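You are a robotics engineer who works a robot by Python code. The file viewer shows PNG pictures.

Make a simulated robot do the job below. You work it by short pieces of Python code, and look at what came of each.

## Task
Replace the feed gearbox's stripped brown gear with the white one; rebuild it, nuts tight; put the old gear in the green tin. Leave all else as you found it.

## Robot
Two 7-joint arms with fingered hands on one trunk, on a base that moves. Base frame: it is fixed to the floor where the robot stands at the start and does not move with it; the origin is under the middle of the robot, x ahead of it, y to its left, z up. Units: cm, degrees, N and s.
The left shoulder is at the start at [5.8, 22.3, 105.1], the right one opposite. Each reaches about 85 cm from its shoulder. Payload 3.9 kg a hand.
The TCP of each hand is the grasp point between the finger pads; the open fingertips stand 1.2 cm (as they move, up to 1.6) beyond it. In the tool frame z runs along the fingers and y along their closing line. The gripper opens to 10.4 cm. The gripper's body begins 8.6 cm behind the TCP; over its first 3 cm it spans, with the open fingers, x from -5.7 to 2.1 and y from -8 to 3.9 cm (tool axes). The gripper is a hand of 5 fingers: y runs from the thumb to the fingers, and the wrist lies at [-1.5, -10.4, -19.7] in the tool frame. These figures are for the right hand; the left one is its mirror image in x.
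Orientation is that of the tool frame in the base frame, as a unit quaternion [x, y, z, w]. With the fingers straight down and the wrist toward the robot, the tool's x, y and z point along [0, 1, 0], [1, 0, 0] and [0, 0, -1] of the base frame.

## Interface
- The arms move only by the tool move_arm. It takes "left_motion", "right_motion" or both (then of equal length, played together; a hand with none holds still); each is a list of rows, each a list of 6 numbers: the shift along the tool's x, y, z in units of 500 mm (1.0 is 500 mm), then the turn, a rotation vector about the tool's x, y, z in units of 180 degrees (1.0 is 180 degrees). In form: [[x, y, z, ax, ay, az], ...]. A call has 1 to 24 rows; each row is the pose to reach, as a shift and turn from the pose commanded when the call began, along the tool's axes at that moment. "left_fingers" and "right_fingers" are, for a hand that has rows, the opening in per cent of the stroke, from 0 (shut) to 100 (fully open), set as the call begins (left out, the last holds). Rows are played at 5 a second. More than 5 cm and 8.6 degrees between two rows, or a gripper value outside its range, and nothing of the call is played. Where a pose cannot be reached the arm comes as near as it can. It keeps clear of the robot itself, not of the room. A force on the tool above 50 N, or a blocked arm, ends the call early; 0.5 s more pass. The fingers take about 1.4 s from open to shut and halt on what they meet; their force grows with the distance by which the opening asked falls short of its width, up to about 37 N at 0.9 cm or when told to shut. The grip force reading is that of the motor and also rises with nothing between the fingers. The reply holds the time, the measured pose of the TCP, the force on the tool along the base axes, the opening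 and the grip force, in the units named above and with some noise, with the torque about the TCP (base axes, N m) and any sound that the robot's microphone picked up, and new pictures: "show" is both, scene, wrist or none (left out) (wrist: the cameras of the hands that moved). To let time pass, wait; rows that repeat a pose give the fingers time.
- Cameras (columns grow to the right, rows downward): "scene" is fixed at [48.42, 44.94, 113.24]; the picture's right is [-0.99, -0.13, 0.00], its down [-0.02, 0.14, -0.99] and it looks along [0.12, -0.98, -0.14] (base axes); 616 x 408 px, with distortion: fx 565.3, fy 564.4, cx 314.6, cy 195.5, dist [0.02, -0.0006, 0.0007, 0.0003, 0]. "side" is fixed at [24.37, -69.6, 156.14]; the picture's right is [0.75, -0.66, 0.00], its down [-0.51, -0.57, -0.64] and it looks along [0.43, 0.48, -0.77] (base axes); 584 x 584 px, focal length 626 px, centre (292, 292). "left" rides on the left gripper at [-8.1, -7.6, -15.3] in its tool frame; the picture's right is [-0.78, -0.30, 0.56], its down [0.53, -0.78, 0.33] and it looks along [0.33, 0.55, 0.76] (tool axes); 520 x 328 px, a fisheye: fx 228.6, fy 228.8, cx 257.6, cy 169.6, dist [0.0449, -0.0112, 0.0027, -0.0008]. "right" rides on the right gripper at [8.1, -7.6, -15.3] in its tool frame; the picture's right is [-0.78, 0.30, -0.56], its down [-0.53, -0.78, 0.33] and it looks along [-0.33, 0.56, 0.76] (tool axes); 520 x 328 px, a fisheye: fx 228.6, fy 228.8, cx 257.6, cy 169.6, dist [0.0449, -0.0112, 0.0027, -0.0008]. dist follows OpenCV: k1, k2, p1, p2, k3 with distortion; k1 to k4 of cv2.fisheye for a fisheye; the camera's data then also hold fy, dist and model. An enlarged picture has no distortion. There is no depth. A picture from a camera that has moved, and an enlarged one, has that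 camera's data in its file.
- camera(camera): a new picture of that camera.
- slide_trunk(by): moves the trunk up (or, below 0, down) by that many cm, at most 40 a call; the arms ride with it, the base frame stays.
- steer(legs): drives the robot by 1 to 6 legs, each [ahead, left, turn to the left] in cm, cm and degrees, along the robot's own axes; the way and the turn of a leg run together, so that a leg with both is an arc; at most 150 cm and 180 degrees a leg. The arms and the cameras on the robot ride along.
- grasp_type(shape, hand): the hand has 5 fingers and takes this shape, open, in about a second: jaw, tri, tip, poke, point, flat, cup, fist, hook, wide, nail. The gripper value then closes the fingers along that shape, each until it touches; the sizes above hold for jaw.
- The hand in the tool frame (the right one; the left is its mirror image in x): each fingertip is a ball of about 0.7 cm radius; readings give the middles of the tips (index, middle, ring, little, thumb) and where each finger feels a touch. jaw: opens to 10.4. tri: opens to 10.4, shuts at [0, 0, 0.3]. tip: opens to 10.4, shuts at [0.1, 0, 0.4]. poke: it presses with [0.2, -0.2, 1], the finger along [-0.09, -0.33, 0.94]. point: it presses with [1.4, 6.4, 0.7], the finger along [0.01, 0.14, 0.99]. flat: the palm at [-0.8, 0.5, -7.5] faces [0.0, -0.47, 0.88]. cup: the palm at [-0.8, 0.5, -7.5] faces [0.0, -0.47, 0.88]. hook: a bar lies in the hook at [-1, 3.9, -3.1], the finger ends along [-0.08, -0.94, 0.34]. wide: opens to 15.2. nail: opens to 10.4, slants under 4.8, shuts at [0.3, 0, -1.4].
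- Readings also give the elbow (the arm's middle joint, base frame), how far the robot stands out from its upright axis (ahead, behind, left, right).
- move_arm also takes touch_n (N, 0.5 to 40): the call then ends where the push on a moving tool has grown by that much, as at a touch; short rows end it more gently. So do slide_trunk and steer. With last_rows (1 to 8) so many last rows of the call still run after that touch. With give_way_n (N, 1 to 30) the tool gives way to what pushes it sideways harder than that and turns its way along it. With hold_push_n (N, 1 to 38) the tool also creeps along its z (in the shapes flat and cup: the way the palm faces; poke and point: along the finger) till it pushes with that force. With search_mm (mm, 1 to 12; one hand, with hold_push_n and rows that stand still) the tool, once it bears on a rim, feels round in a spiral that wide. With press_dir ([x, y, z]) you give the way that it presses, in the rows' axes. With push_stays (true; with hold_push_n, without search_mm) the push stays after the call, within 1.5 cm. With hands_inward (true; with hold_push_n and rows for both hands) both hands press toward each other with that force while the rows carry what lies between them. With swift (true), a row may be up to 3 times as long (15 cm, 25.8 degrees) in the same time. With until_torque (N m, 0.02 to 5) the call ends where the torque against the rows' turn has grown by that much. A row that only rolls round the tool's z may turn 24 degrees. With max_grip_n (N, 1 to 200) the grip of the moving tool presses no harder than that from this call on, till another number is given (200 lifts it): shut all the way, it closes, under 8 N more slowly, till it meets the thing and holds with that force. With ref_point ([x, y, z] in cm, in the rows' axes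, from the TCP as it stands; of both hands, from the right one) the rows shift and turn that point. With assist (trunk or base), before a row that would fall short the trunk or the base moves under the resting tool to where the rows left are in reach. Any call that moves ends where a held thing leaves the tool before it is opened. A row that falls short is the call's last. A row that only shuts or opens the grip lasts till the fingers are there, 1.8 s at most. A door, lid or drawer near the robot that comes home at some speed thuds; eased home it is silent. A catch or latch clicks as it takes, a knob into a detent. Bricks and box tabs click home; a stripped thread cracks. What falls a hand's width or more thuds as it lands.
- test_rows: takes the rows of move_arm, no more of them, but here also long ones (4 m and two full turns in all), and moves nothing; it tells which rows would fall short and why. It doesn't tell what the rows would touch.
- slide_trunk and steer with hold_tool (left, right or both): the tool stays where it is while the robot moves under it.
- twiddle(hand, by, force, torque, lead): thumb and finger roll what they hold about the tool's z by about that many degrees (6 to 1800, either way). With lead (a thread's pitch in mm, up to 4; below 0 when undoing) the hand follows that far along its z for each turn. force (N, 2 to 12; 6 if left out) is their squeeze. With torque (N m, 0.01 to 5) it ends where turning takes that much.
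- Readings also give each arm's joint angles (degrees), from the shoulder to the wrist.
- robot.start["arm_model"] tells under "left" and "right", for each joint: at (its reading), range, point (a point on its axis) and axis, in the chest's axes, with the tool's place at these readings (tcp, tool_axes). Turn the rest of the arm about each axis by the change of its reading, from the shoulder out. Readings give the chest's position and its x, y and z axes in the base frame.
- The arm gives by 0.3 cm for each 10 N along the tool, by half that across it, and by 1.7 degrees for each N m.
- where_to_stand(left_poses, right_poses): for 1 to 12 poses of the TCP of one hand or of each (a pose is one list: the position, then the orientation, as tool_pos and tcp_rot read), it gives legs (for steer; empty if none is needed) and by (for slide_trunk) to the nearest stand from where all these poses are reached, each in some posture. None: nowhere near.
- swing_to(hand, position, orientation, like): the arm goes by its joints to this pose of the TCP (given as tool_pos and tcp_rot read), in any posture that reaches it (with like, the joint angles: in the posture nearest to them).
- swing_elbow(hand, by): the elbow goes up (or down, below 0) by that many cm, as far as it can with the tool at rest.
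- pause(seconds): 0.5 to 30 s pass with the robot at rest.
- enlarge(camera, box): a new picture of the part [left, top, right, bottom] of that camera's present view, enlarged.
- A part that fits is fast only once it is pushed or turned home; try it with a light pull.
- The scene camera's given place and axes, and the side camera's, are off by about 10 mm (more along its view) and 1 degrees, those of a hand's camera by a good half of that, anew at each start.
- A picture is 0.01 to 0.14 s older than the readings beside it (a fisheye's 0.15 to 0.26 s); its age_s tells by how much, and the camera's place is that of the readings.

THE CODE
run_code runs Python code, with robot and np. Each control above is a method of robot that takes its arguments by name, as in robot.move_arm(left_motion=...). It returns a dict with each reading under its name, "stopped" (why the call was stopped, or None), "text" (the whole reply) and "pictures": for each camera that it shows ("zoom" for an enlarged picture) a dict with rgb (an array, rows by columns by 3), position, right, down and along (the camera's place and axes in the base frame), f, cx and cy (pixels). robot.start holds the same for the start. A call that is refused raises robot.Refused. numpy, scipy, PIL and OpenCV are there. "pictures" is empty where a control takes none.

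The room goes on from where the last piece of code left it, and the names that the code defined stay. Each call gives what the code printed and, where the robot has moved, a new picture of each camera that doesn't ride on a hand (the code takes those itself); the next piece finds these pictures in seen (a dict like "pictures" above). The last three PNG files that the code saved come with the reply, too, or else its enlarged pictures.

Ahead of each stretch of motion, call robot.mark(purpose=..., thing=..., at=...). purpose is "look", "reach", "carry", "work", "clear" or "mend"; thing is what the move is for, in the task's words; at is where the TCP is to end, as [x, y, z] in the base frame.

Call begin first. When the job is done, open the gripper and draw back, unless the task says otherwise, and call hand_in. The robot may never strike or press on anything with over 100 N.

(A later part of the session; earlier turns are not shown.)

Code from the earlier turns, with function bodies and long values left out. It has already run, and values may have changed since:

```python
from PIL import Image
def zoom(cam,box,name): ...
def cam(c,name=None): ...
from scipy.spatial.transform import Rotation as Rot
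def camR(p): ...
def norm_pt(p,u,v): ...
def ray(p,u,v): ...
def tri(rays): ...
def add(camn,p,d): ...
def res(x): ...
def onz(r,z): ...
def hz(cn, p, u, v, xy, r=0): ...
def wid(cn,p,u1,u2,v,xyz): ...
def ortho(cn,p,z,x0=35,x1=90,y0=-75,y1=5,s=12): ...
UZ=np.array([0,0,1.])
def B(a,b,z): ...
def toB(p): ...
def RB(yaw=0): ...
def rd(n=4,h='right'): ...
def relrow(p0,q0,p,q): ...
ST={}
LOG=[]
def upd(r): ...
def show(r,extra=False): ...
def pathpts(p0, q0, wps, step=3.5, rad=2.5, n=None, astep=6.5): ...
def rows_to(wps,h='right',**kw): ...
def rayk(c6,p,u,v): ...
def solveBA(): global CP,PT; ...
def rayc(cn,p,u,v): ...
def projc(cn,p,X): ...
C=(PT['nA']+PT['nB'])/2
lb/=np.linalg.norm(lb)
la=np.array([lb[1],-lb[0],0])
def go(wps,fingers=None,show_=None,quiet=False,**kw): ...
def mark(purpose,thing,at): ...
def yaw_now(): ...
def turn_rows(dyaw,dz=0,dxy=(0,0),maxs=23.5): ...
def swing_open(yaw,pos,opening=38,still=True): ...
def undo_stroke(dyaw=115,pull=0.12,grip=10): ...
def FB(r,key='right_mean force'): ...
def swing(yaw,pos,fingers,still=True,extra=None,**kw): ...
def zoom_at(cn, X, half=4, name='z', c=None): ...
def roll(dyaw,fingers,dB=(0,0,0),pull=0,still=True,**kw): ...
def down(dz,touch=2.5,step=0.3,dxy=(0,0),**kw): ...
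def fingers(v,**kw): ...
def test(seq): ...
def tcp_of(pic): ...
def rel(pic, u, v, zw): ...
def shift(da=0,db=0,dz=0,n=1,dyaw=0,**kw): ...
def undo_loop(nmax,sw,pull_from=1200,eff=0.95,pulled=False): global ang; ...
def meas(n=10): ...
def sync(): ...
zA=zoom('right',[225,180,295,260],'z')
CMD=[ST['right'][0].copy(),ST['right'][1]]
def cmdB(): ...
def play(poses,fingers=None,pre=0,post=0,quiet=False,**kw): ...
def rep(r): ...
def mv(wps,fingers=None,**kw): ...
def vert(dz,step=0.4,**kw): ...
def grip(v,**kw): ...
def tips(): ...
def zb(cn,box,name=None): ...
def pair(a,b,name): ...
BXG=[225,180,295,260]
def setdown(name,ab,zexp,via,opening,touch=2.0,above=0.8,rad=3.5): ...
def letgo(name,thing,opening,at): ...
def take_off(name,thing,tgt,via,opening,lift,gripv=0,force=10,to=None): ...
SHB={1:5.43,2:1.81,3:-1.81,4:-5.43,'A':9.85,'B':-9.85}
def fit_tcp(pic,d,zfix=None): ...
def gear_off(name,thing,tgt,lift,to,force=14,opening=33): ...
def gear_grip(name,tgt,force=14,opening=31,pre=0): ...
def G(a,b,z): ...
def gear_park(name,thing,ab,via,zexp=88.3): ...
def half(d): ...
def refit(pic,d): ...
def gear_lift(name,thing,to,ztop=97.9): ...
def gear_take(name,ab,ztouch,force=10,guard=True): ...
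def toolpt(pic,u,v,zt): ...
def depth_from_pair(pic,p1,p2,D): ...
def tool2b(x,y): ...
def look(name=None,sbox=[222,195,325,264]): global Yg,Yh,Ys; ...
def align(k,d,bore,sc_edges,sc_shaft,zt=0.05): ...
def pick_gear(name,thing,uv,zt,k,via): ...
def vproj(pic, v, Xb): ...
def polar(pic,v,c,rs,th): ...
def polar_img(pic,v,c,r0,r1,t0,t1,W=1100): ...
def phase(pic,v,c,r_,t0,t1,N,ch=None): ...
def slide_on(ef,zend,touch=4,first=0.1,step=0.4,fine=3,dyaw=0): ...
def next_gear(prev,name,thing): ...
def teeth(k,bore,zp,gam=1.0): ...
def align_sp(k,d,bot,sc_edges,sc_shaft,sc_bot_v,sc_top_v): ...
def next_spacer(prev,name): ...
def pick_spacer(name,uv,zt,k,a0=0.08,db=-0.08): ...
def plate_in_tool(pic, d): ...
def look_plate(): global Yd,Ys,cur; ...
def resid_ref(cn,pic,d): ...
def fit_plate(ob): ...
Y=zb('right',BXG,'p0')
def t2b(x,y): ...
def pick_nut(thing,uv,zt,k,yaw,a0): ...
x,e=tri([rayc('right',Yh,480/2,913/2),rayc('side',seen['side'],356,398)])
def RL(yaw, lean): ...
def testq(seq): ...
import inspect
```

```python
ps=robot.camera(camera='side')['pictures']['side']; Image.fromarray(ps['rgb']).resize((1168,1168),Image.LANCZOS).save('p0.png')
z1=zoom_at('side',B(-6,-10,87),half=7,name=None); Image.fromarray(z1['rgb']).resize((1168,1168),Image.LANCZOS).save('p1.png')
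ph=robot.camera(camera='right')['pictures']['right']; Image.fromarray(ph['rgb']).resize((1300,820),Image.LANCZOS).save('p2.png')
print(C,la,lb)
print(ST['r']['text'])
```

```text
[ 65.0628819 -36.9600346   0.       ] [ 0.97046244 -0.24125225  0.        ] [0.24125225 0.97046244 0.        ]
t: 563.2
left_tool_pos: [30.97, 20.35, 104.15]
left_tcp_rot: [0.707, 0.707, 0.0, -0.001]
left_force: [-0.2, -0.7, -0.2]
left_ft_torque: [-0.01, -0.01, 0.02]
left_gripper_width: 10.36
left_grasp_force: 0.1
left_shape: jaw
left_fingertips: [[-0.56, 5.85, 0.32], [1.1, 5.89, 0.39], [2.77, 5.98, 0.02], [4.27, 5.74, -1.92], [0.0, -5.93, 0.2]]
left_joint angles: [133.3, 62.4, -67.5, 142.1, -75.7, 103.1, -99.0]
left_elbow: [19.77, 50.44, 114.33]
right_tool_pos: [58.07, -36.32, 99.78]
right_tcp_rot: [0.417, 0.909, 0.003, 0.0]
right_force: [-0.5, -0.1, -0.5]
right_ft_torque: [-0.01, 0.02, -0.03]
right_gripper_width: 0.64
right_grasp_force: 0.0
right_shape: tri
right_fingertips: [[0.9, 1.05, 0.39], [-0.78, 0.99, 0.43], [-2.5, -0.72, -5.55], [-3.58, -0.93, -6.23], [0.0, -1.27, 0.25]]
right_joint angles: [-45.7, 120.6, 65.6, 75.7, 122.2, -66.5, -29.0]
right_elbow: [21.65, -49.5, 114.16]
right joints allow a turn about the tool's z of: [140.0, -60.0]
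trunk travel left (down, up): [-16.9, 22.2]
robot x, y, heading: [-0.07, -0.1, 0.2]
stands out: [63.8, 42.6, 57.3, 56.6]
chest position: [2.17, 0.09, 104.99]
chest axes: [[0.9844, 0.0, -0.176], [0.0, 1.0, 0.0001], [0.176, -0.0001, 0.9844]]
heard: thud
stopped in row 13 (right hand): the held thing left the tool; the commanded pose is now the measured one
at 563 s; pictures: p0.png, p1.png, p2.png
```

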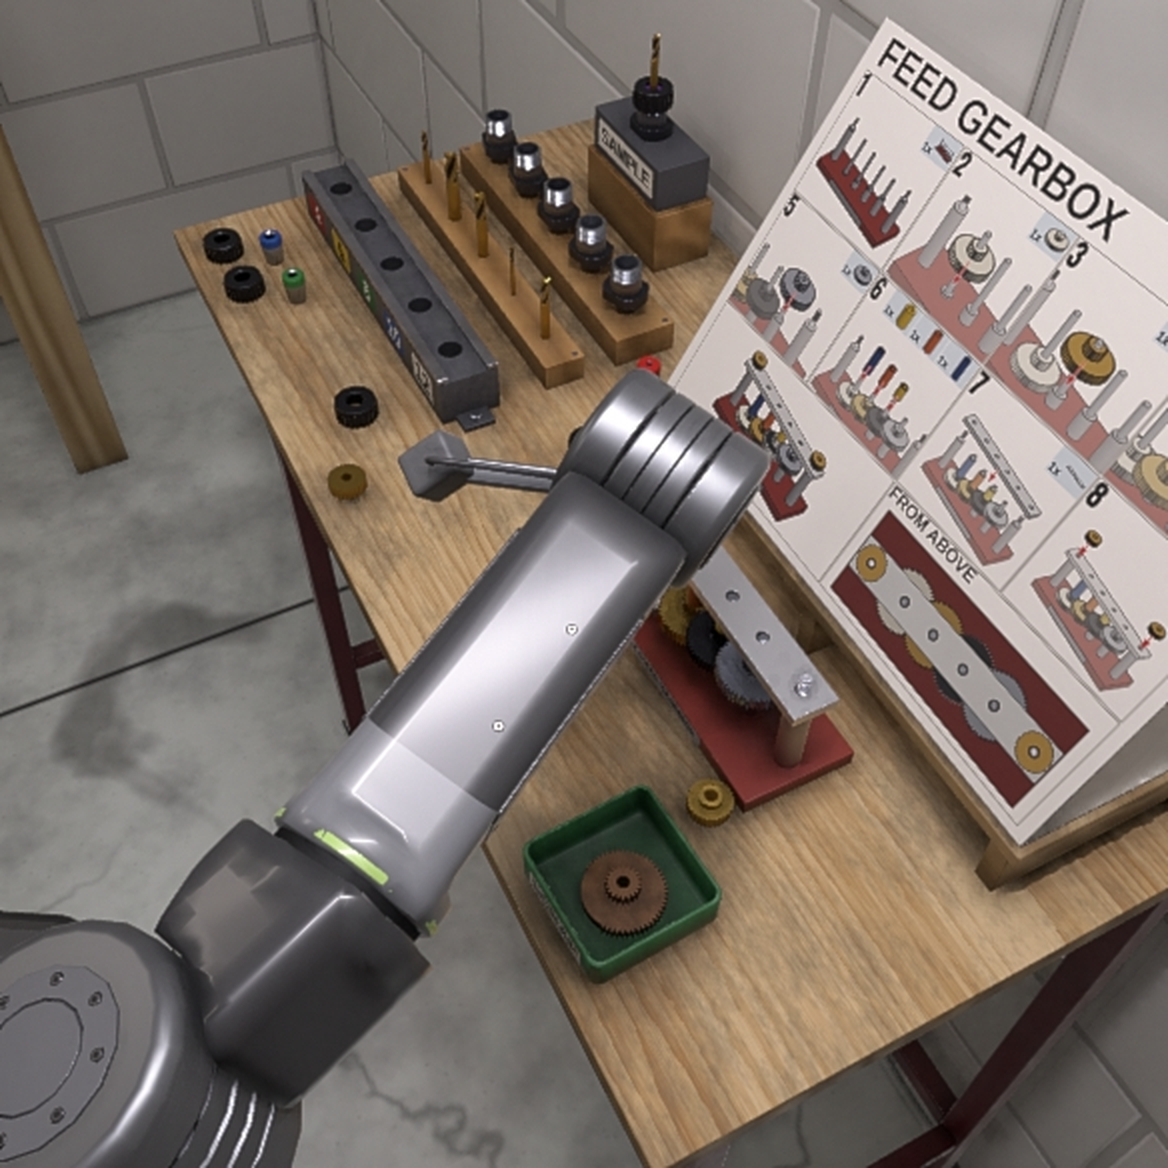

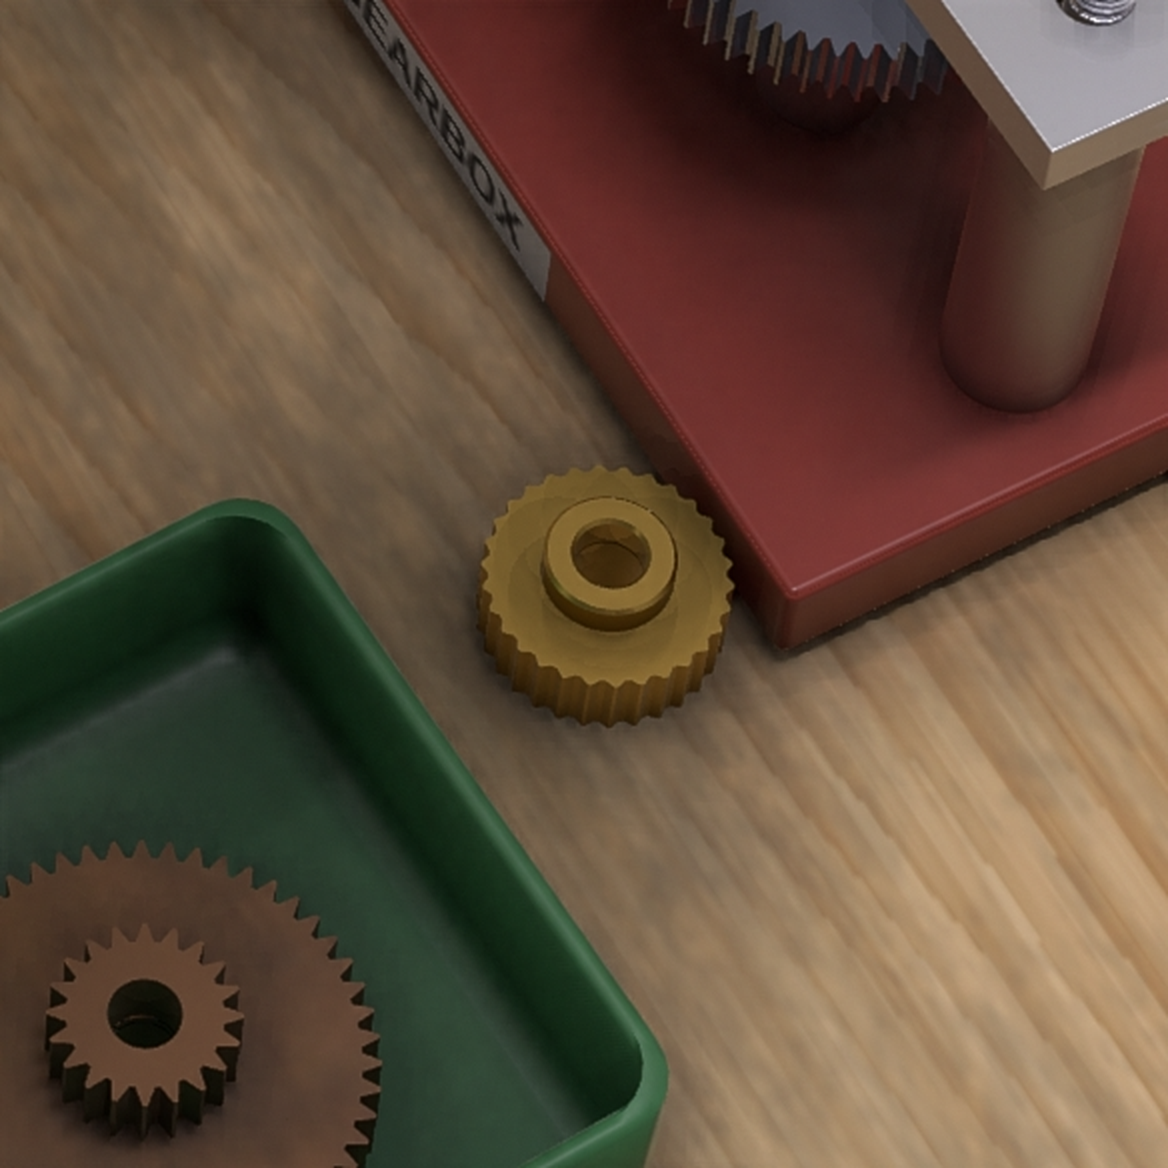

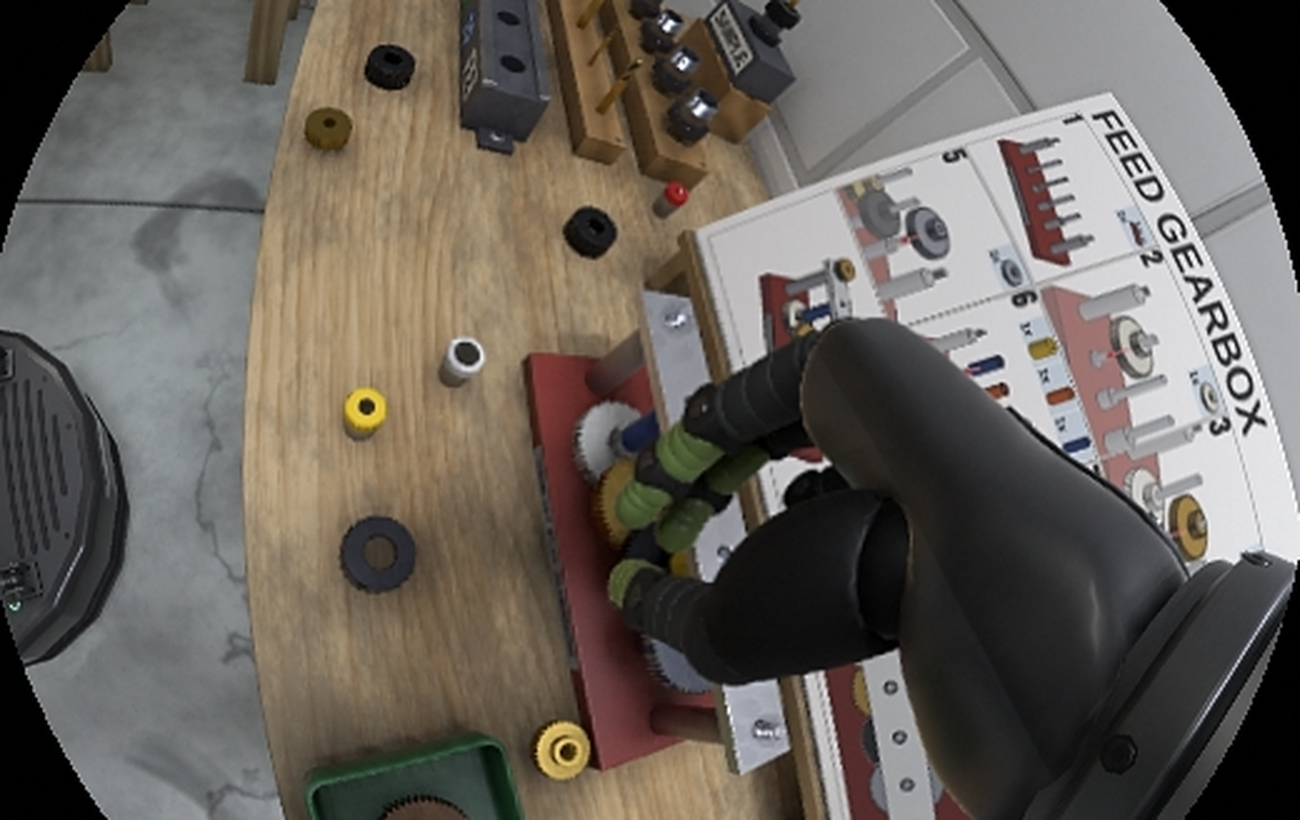

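```python
for i,l in enumerate(LOG):
    if 'right_tool_pos' not in l: continue
    p=toB(l['right_tool_pos'])
    if (p[1]>9 and l['t']<260) or l['t']>545:
        y=np.degrees((Rot.from_quat(l['right_tcp_rot'])*RB().inv()).as_rotvec()).round(1)
        print(i,l['t'],p.round(2),y,l.get('right_shape'),'w',l['right_gripper_width'],'g',l['right_grasp_force'],'F',FB(l).round(1),'Tz',l['right_ft_torque'][2],np.array(l['right_fingertips'])[[0,1,4]].tolist(), [int(x is not None) for x in (l.get('right_touch') or [])])
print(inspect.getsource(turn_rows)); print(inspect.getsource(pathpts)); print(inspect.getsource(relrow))
zA2=zoom_at('side',B(-16.2,27,87),half=4,name=None)
pair(zA,zA2,'p0') if zA['rgb'].shape==zA2['rgb'].shape else print(zA['rgb'].shape,zA2['rgb'].shape)
```

```text
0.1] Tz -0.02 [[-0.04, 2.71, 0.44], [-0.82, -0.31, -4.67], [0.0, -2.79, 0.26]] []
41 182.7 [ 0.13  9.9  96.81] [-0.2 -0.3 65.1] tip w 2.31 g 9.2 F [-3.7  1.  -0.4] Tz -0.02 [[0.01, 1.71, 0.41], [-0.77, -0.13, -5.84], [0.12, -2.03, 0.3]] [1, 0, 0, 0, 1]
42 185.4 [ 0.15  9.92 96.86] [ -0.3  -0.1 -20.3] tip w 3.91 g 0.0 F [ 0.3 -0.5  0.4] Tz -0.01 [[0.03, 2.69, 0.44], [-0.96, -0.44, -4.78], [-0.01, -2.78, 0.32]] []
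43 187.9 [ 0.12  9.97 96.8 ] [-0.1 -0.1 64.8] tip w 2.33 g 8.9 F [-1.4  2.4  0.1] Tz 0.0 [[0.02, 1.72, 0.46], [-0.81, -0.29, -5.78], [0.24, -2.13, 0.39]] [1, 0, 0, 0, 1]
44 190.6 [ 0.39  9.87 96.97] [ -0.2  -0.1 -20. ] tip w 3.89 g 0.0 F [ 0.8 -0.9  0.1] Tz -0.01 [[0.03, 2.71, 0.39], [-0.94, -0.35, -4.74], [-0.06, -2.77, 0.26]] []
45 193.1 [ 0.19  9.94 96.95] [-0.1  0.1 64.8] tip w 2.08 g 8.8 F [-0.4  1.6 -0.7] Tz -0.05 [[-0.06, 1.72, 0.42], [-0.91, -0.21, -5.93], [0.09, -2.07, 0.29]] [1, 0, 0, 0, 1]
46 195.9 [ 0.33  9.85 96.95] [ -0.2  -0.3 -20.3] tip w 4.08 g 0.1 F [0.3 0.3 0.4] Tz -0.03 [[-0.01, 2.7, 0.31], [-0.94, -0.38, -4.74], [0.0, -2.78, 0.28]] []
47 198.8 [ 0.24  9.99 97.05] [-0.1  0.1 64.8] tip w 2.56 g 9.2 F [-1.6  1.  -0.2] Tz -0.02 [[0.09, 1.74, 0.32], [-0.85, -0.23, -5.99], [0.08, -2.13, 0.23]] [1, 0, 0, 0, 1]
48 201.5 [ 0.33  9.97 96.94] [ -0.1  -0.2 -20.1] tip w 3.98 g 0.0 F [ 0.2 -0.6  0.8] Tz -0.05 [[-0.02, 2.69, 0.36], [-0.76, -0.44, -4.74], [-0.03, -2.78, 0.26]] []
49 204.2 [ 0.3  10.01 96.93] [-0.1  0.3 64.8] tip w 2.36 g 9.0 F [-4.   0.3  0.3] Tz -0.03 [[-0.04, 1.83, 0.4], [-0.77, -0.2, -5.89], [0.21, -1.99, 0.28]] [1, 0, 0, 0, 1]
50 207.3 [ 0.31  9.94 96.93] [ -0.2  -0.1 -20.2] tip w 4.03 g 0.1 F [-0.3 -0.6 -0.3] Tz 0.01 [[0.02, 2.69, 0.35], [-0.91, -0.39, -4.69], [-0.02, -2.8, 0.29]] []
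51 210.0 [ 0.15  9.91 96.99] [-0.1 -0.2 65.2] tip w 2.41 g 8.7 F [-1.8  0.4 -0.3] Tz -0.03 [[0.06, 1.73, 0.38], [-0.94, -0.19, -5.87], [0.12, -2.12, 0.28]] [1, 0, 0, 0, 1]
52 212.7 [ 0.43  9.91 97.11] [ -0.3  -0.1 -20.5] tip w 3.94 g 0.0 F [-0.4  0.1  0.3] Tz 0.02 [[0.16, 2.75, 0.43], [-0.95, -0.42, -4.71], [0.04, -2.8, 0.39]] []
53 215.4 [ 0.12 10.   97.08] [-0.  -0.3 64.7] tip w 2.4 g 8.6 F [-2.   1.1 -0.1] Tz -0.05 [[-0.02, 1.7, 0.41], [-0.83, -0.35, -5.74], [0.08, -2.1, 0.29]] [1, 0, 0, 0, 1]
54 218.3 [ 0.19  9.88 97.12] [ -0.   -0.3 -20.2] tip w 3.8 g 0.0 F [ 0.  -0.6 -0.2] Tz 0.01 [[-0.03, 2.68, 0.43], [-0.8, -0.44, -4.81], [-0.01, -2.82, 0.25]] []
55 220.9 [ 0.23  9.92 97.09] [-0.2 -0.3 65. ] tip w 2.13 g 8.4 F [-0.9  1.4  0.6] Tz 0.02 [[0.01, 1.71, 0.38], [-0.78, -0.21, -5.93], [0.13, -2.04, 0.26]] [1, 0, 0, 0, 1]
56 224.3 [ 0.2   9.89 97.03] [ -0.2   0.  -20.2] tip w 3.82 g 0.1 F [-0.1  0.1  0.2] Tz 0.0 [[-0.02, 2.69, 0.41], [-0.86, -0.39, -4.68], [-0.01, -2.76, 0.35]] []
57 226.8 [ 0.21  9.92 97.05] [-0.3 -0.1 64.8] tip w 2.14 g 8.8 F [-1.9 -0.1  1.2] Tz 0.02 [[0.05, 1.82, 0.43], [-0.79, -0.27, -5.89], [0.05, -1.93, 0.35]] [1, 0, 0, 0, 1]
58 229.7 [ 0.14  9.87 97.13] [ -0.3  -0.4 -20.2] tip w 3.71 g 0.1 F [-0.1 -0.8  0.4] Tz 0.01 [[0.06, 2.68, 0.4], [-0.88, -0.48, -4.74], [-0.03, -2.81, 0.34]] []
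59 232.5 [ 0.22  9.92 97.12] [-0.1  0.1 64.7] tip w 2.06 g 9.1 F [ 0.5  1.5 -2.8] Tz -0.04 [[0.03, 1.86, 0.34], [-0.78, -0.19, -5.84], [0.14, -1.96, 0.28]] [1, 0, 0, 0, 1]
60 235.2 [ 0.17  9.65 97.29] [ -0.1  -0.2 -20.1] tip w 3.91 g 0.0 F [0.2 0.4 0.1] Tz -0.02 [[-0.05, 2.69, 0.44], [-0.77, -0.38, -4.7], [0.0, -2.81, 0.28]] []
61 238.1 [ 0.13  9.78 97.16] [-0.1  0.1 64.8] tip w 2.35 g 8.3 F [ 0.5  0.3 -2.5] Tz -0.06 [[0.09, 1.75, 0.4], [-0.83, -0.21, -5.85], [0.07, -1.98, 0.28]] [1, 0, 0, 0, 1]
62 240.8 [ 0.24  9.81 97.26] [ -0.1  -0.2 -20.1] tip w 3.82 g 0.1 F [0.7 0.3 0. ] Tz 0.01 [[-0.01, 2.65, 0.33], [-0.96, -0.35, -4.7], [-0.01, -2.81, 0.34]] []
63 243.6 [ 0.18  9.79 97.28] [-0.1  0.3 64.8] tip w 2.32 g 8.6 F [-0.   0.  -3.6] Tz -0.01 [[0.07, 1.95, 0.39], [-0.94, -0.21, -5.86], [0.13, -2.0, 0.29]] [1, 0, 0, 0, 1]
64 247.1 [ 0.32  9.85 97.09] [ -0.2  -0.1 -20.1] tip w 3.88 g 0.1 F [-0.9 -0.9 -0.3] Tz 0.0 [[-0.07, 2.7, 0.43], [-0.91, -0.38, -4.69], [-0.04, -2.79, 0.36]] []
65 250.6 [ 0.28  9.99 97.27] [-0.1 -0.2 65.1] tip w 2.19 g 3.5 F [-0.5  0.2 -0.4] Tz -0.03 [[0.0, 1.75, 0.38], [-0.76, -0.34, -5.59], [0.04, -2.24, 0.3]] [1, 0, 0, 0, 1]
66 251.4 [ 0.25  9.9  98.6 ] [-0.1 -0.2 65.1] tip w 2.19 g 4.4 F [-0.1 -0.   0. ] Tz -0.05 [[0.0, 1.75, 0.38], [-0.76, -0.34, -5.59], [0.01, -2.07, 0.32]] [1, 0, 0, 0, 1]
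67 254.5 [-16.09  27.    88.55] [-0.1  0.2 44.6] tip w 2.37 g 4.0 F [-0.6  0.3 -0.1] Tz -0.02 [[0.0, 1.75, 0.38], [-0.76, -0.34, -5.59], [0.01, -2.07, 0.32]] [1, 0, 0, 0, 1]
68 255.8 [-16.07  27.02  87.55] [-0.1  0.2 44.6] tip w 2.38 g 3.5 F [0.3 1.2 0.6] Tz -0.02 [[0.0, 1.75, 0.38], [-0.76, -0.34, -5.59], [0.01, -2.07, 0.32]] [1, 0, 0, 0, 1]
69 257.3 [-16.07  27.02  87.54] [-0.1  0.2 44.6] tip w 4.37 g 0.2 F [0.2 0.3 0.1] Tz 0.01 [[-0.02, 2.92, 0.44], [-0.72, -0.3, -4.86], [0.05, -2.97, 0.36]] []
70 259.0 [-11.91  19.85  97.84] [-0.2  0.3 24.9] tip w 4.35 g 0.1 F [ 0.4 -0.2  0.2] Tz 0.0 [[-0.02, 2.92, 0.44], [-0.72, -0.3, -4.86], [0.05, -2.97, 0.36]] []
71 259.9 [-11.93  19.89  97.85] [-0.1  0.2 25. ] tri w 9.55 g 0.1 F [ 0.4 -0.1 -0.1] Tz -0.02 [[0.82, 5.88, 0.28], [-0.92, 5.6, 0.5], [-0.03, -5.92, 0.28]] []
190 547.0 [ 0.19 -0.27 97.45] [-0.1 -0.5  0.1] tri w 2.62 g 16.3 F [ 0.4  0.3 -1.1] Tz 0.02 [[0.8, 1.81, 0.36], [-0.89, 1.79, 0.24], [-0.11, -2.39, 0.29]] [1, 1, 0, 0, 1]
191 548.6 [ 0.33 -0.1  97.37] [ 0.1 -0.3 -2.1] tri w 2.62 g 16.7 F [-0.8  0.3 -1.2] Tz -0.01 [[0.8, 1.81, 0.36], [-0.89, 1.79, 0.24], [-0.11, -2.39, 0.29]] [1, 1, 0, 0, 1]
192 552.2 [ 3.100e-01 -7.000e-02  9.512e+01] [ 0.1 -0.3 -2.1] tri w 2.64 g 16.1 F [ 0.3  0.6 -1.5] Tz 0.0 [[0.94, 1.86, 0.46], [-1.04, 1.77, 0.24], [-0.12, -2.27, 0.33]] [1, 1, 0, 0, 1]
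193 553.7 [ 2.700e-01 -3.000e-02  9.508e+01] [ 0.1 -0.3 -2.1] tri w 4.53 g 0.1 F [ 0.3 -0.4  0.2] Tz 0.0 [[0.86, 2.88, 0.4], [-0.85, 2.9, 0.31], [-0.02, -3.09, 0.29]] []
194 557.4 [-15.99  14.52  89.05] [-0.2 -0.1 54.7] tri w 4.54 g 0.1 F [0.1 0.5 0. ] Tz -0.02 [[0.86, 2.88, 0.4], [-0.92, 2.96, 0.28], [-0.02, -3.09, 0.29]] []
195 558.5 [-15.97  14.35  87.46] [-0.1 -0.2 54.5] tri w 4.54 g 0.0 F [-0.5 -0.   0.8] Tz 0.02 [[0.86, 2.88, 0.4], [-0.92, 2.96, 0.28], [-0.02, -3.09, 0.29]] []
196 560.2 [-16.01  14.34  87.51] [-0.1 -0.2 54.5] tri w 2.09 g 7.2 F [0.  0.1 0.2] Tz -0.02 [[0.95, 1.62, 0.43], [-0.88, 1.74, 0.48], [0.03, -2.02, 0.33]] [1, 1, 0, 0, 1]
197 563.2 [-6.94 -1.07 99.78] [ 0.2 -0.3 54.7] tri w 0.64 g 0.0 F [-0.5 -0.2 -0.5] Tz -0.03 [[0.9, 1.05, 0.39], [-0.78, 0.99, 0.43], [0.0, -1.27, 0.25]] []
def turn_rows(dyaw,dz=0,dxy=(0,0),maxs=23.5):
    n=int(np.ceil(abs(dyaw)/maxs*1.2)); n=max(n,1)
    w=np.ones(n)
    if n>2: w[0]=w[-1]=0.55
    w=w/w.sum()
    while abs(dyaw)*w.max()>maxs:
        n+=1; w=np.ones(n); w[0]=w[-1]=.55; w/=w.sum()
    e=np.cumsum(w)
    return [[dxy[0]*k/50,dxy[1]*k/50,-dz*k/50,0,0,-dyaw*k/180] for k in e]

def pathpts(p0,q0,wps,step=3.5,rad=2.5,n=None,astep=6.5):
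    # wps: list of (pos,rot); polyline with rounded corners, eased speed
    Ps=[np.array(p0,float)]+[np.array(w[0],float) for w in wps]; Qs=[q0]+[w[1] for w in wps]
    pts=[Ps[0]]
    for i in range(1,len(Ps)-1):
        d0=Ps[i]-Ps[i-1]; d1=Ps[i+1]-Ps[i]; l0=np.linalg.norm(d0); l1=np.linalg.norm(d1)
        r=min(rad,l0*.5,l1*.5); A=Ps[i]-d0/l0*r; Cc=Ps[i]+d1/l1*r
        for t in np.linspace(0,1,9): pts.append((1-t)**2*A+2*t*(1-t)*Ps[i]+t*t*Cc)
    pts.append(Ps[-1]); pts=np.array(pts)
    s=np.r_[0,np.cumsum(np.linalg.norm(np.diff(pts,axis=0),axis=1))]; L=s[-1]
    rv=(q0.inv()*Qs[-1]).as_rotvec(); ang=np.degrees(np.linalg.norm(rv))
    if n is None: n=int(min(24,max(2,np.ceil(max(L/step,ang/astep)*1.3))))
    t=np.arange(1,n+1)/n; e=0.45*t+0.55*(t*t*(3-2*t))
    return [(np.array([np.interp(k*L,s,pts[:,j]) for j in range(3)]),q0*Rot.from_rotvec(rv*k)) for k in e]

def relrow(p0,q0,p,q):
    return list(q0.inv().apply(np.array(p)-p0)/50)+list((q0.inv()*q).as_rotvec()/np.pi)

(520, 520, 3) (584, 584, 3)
at 563 s; pictures: 601_zoom.png
```

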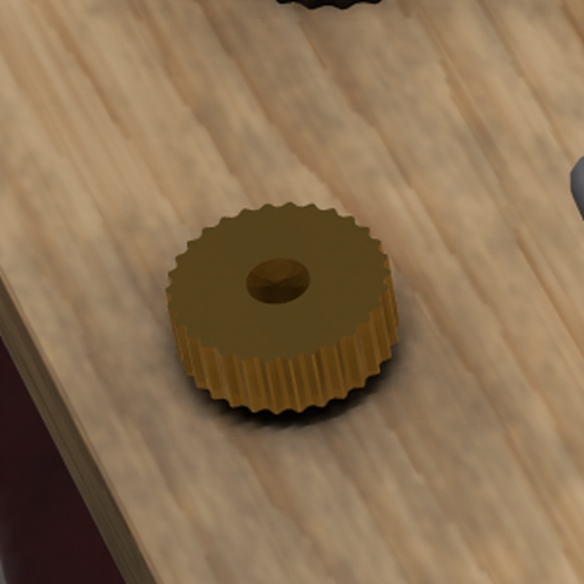

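```python
print({k:v for k,v in zA.items() if k!='rgb'})
Image.fromarray(zA['rgb']).save('p1.png')
tgt=B(-16.1,27.0,89.3)
mark('reach','nut',B(-16.1,27.0,87.55))
upd(robot.grasp_type(shape='tip',hand='right'))
r=mv([B(-14.5,23,97),(tgt,RB(44.7))],fingers=42,rad=5,step=3.2,post=1)
Y=zb('right',[205,170,325,290],'p0')
print(tcp_of(Y)[0], toB(tcp_of(Y)[0]))
```

```text
{'position': array([ 45.33,  -3.74, 102.62]), 'right': array([ 0.6512, -0.5148,  0.5577]), 'down': array([-0.3963, -0.8573, -0.3286]), 'along': array([ 0.6473, -0.007 , -0.7622]), 'f': 1397.8, 'cx': 244.2, 'cy': -63.6, 'age_s': 0.182}
t 568.4 cmd [-16.1  27.   89.3  44.7] meas [-16.16  27.08  89.1 ] [-0.  -0.2 44.9] F [-0.7 -0.5 -0.1] T [ 0.01 -0.01 -0.01] w 4.31 g 0.1 
[55.95866506 -6.8650464  89.18526268] [-16.09578423  27.00964288  89.18526268]
at 568 s; pictures: scene, side, p1.png, p0.png
```

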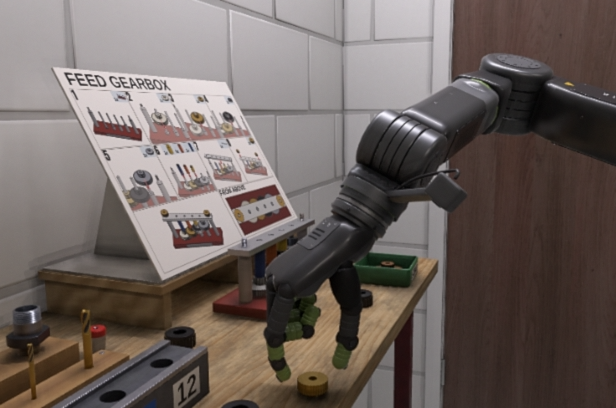

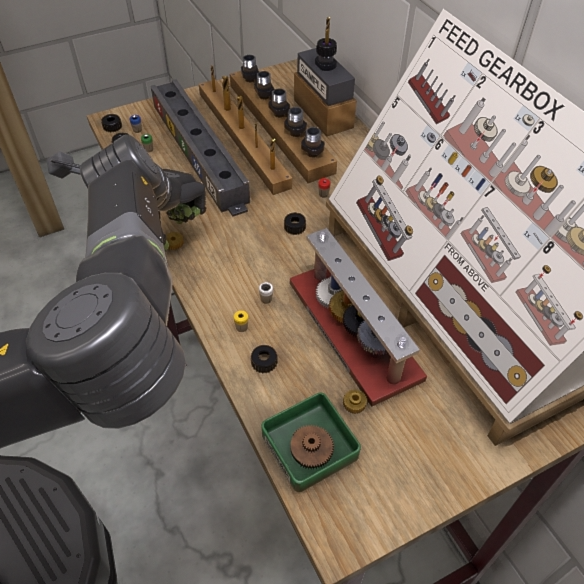

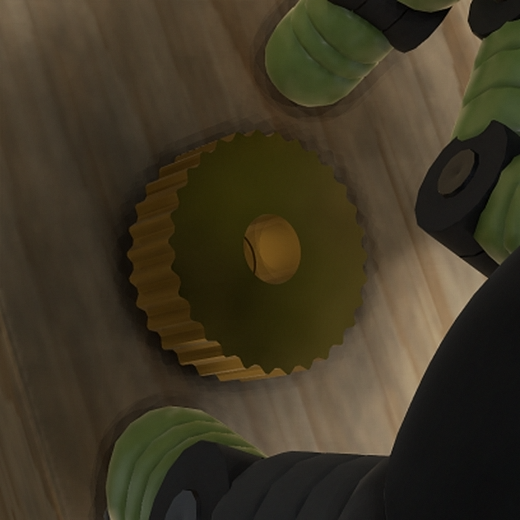

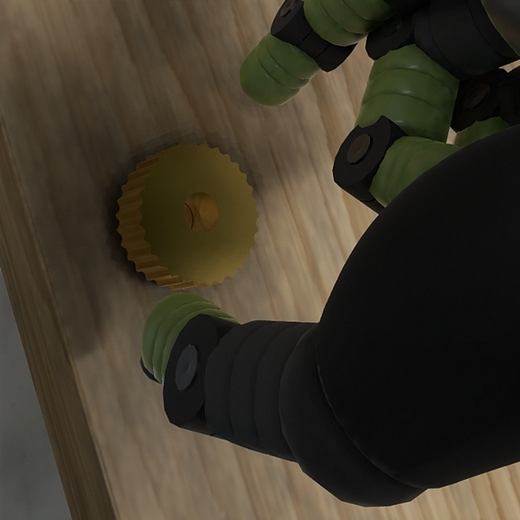

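```python
print(rel(zA,272,249,87.7), toolpt(zA,272,249,-0.15))
print(rel(Y,202,211,87.7), toolpt(Y,202,211,1.5))
Yg=zb('right',BXG,'p1')
for u,v in [(265,248)]:
    print(toolpt(Yg,u,v,-0.12))
```

```text
(array([-16.20529366,  26.90791488,  87.7       ]), array([-0.13807654, -0.1295526 ,  0.28027795]), array([ 0.00464592, -0.19024528, -0.27962455])) [-0.06891017 -0.12815243 -0.15      ]
(array([-16.09155456,  26.79738263,  87.7       ]), array([ 0.00422967, -0.21226026, -1.48526268]), array([-0.15038327, -0.15188218,  1.48505697])) [-0.15806944 -0.14548056  1.5       ]
[ 0.01293939 -0.1530768  -0.12      ]
at 568 s; pictures: p1.png
```

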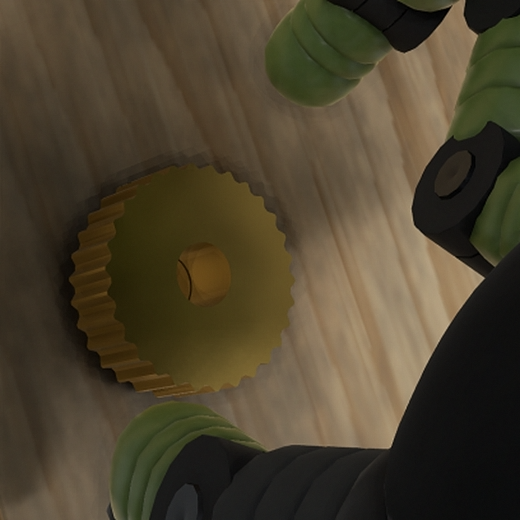

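```python
c=cmdB(); ab=c[:2]+t2b(-0.14,0.02); q=CMD[1]; zg=87.63
r=play([(B(*ab,c[2]-(c[2]-zg)*f),q) for f in (0.3,0.75,1)])
r=play([],fingers=0,pre=2,max_grip_n=9); tips()
Yg=zb('right',BXG,'p1'); zs=zoom_at('scene',B(-16.1,27,87.3),half=2.5,name='p2')
```

```text
t 569.3 cmd [-15.99  26.91  87.63  44.7 ] meas [-16.    26.97  87.57] [-0.  -0.2 44.9] F [-0.8  0.1 -0.6] T [ 0.01  0.03 -0.05] w 4.31 g 0.0 
t 570.8 cmd [-15.99  26.91  87.63  44.7 ] meas [-16.01  26.95  87.57] [-0.  -0.2 44.9] F [ 0.1  0.1 -0.1] T [ 0.02  0.04 -0.01] w 2.33 g 8.7 
      touch [[0.0, 1.23, 0.4], None, None, None, [0.1, -1.52, 0.34]]
[[0.01, 1.86, 0.43], [-0.87, -0.49, -5.11], [-2.46, -0.72, -5.96], [-3.54, -0.92, -6.55], [0.02, -2.15, 0.28]]
at 571 s; pictures: scene, side, p1.png, p2.png
```

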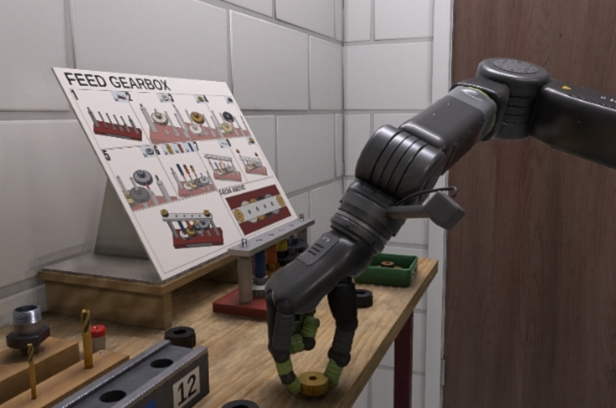

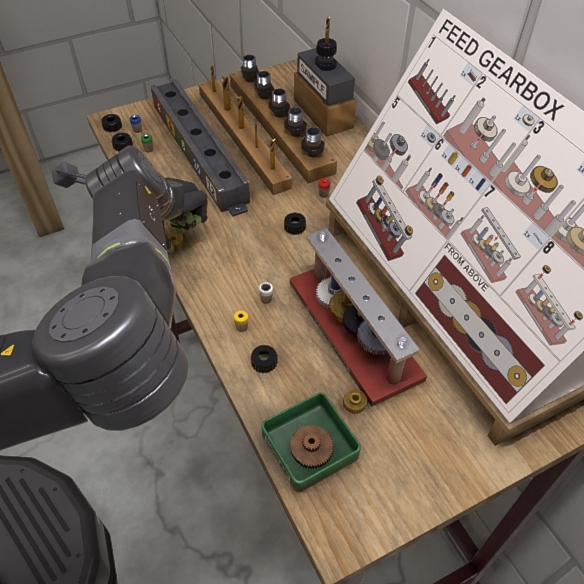

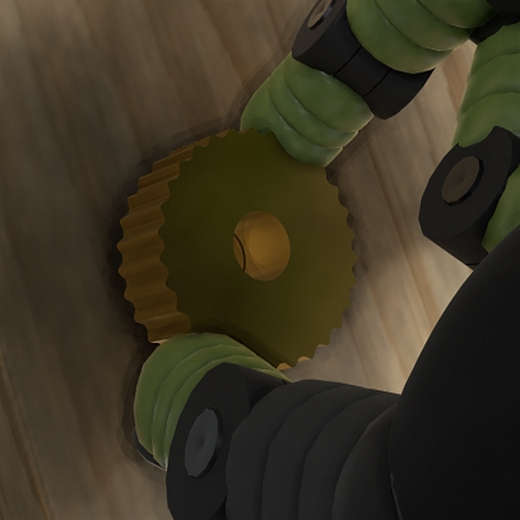

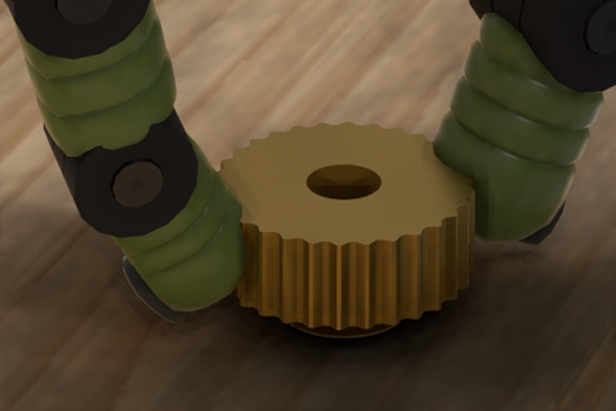

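```python
mark('carry','nut',B(0.2,9.92,97.2))
c=cmdB()
r=mv([(B(c[0],c[1],93),CMD[1]),B(-4,13,100),(B(0.18,9.92,100),RB(65)),(B(0.18,9.92,98.2),RB(65))],rad=3,step=2.2,post=1); tips()
look(sbox=[215,218,275,258])
```

```text
t 575.8 cmd [ 0.18  9.92 98.2  65.  ] meas [ 0.2   9.9  98.13] [ 0.   0.  64.8] F [-0.2  0.  -0.4] T [0.   0.   0.01] w 2.33 g 8.9 
      touch [[-0.05, 1.28, 0.45], None, None, None, [0.03, -1.48, 0.29]]
[[0.01, 1.86, 0.43], [-0.87, -0.16, -5.9], [-2.51, -0.45, -6.64], [-3.7, -0.65, -7.1], [-0.11, -1.99, 0.27]]
at 576 s; pictures: scene, side, p0.png, p1.png, p2.png
```

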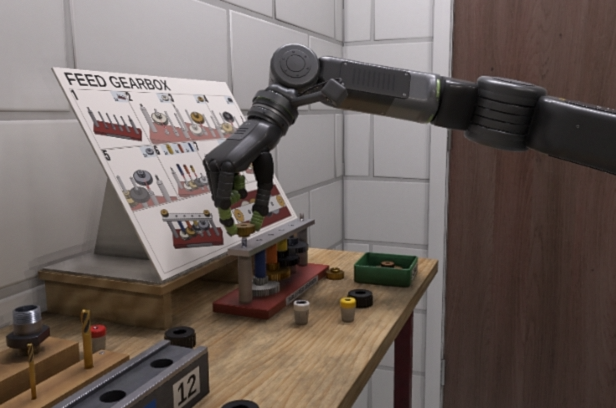

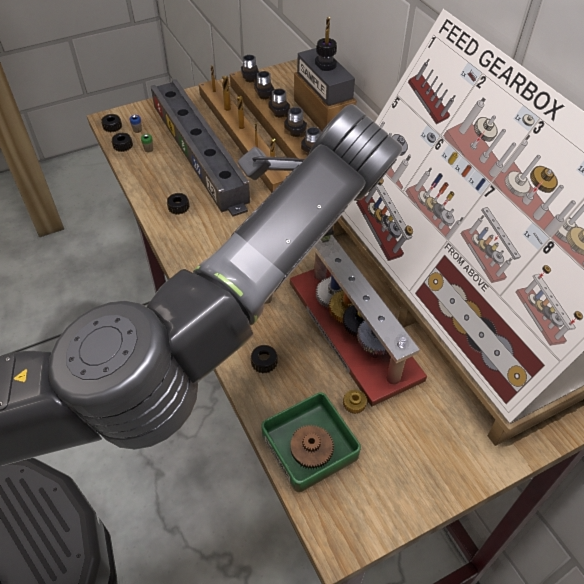

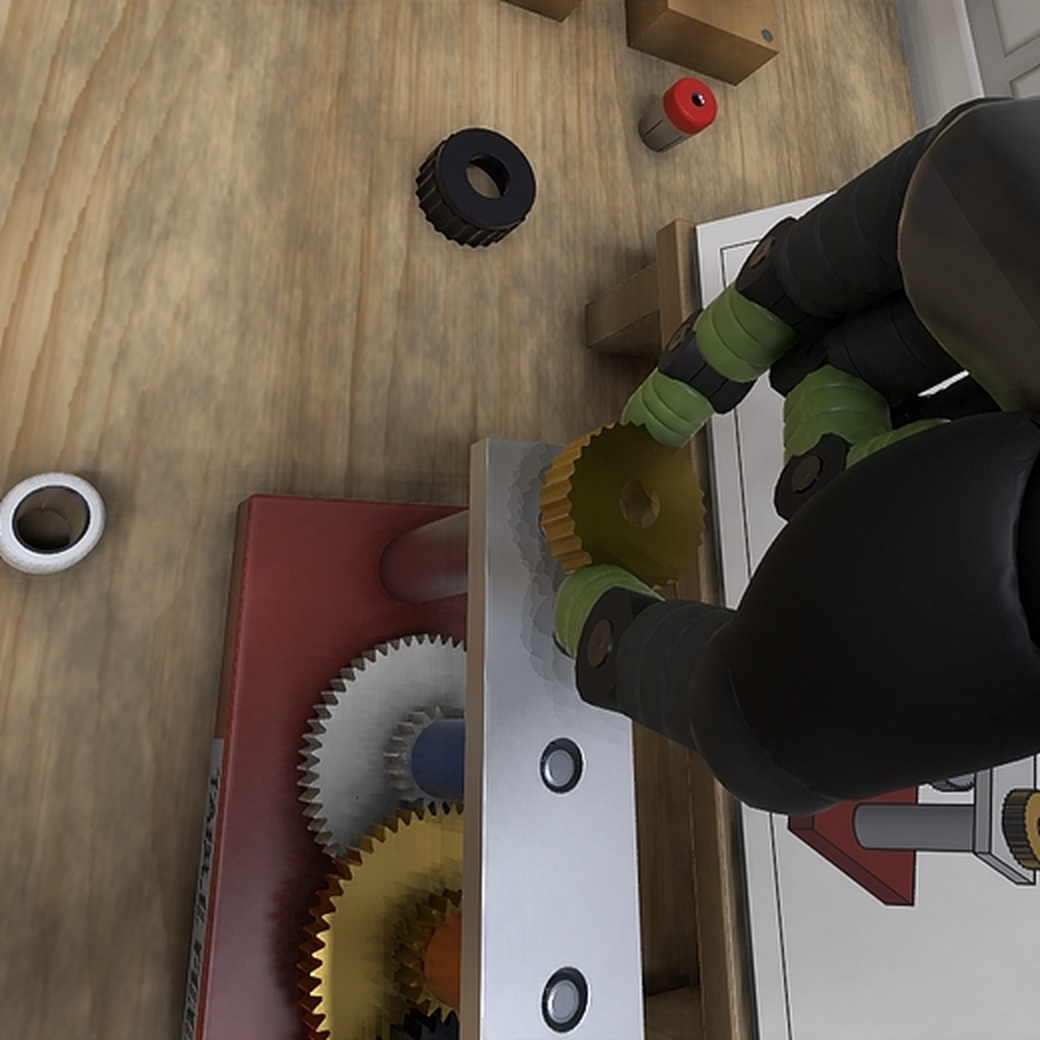

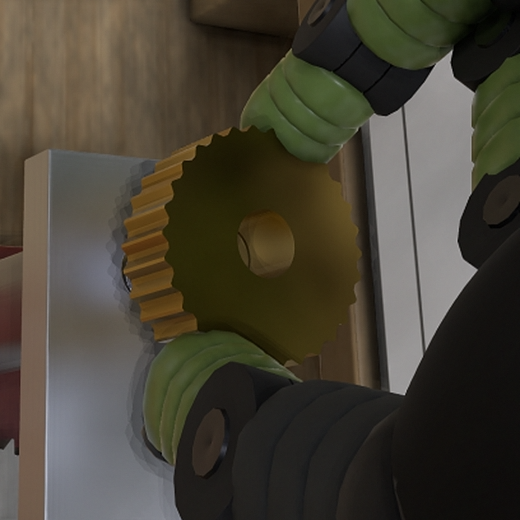

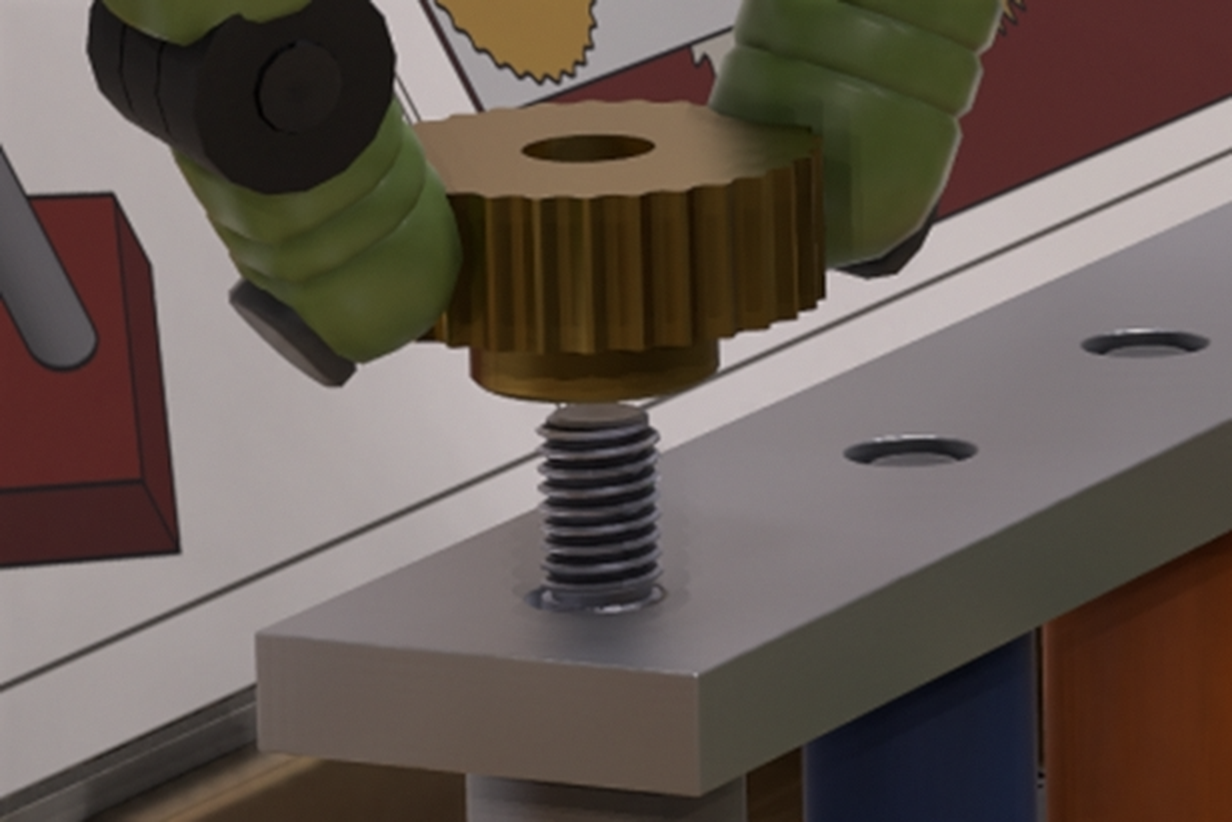

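```python
print(SHB)
h1=rel(Yh,562/2,765/2,95.3)[0]; h2=rel(Yh,565/2,1000/2,95.3)[0]; cn=rel(Yh,487/2,438/2,95.3)[0]
print(h1,h2,cn)
p,q=tcp_of(Yh); print(toB(p))
print('bore',rel(Yh,640/2,503/2,98.27)[0], toolpt(Yg,266,243,-0.12))
print('stud hole edge',rel(Yh,539/2,522/2,95.3)[0])
```

```text
{1: 5.43, 2: 1.81, 3: -1.81, 4: -5.43, 'A': 9.85, 'B': -9.85}
[ 0.27488008  5.5320048  95.3       ] [ 0.25516446  1.88659753 95.3       ] [-1.33000754 11.545018   95.3       ]
[ 0.23599989  9.94009804 98.19232012]
bore [ 0.22456597  9.88103309 98.27      ] [ 0.02260442 -0.08846052 -0.12      ]
stud hole edge [-0.16216564  9.94972387 95.3       ]
at 576 s; pictures: none, as the robot has not moved
```

```python
r=slide_on(np.array([0.03,-0.04]),97.0,touch=3,first=0.1,step=0.2,fine=2); tips()
look(sbox=[215,218,275,258])
```

```text
t 577.9 cmd [ 0.21  9.96 97.22 64.81] meas [ 0.21  9.96 97.22] [ 0.   0.  64.8] F [ 2.  -0.1 -1. ] T [-0.01  0.02 -0.04] w 2.24 g 9.1 STOP stopped in row 7 (right hand): the force on the tool changed by as much as was asked; the commanded pose now lies on the row's line, as far along as t
      touch [[0.02, 1.26, 0.34], None, None, None, [0.02, -1.44, 0.32]]
[[0.01, 1.86, 0.43], [-0.87, -0.16, -5.9], [-2.51, -0.45, -6.64], [-3.7, -0.65, -7.1], [-0.11, -1.99, 0.27]]
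at 578 s; pictures: scene, side, p0.png, p1.png, p2.png
```

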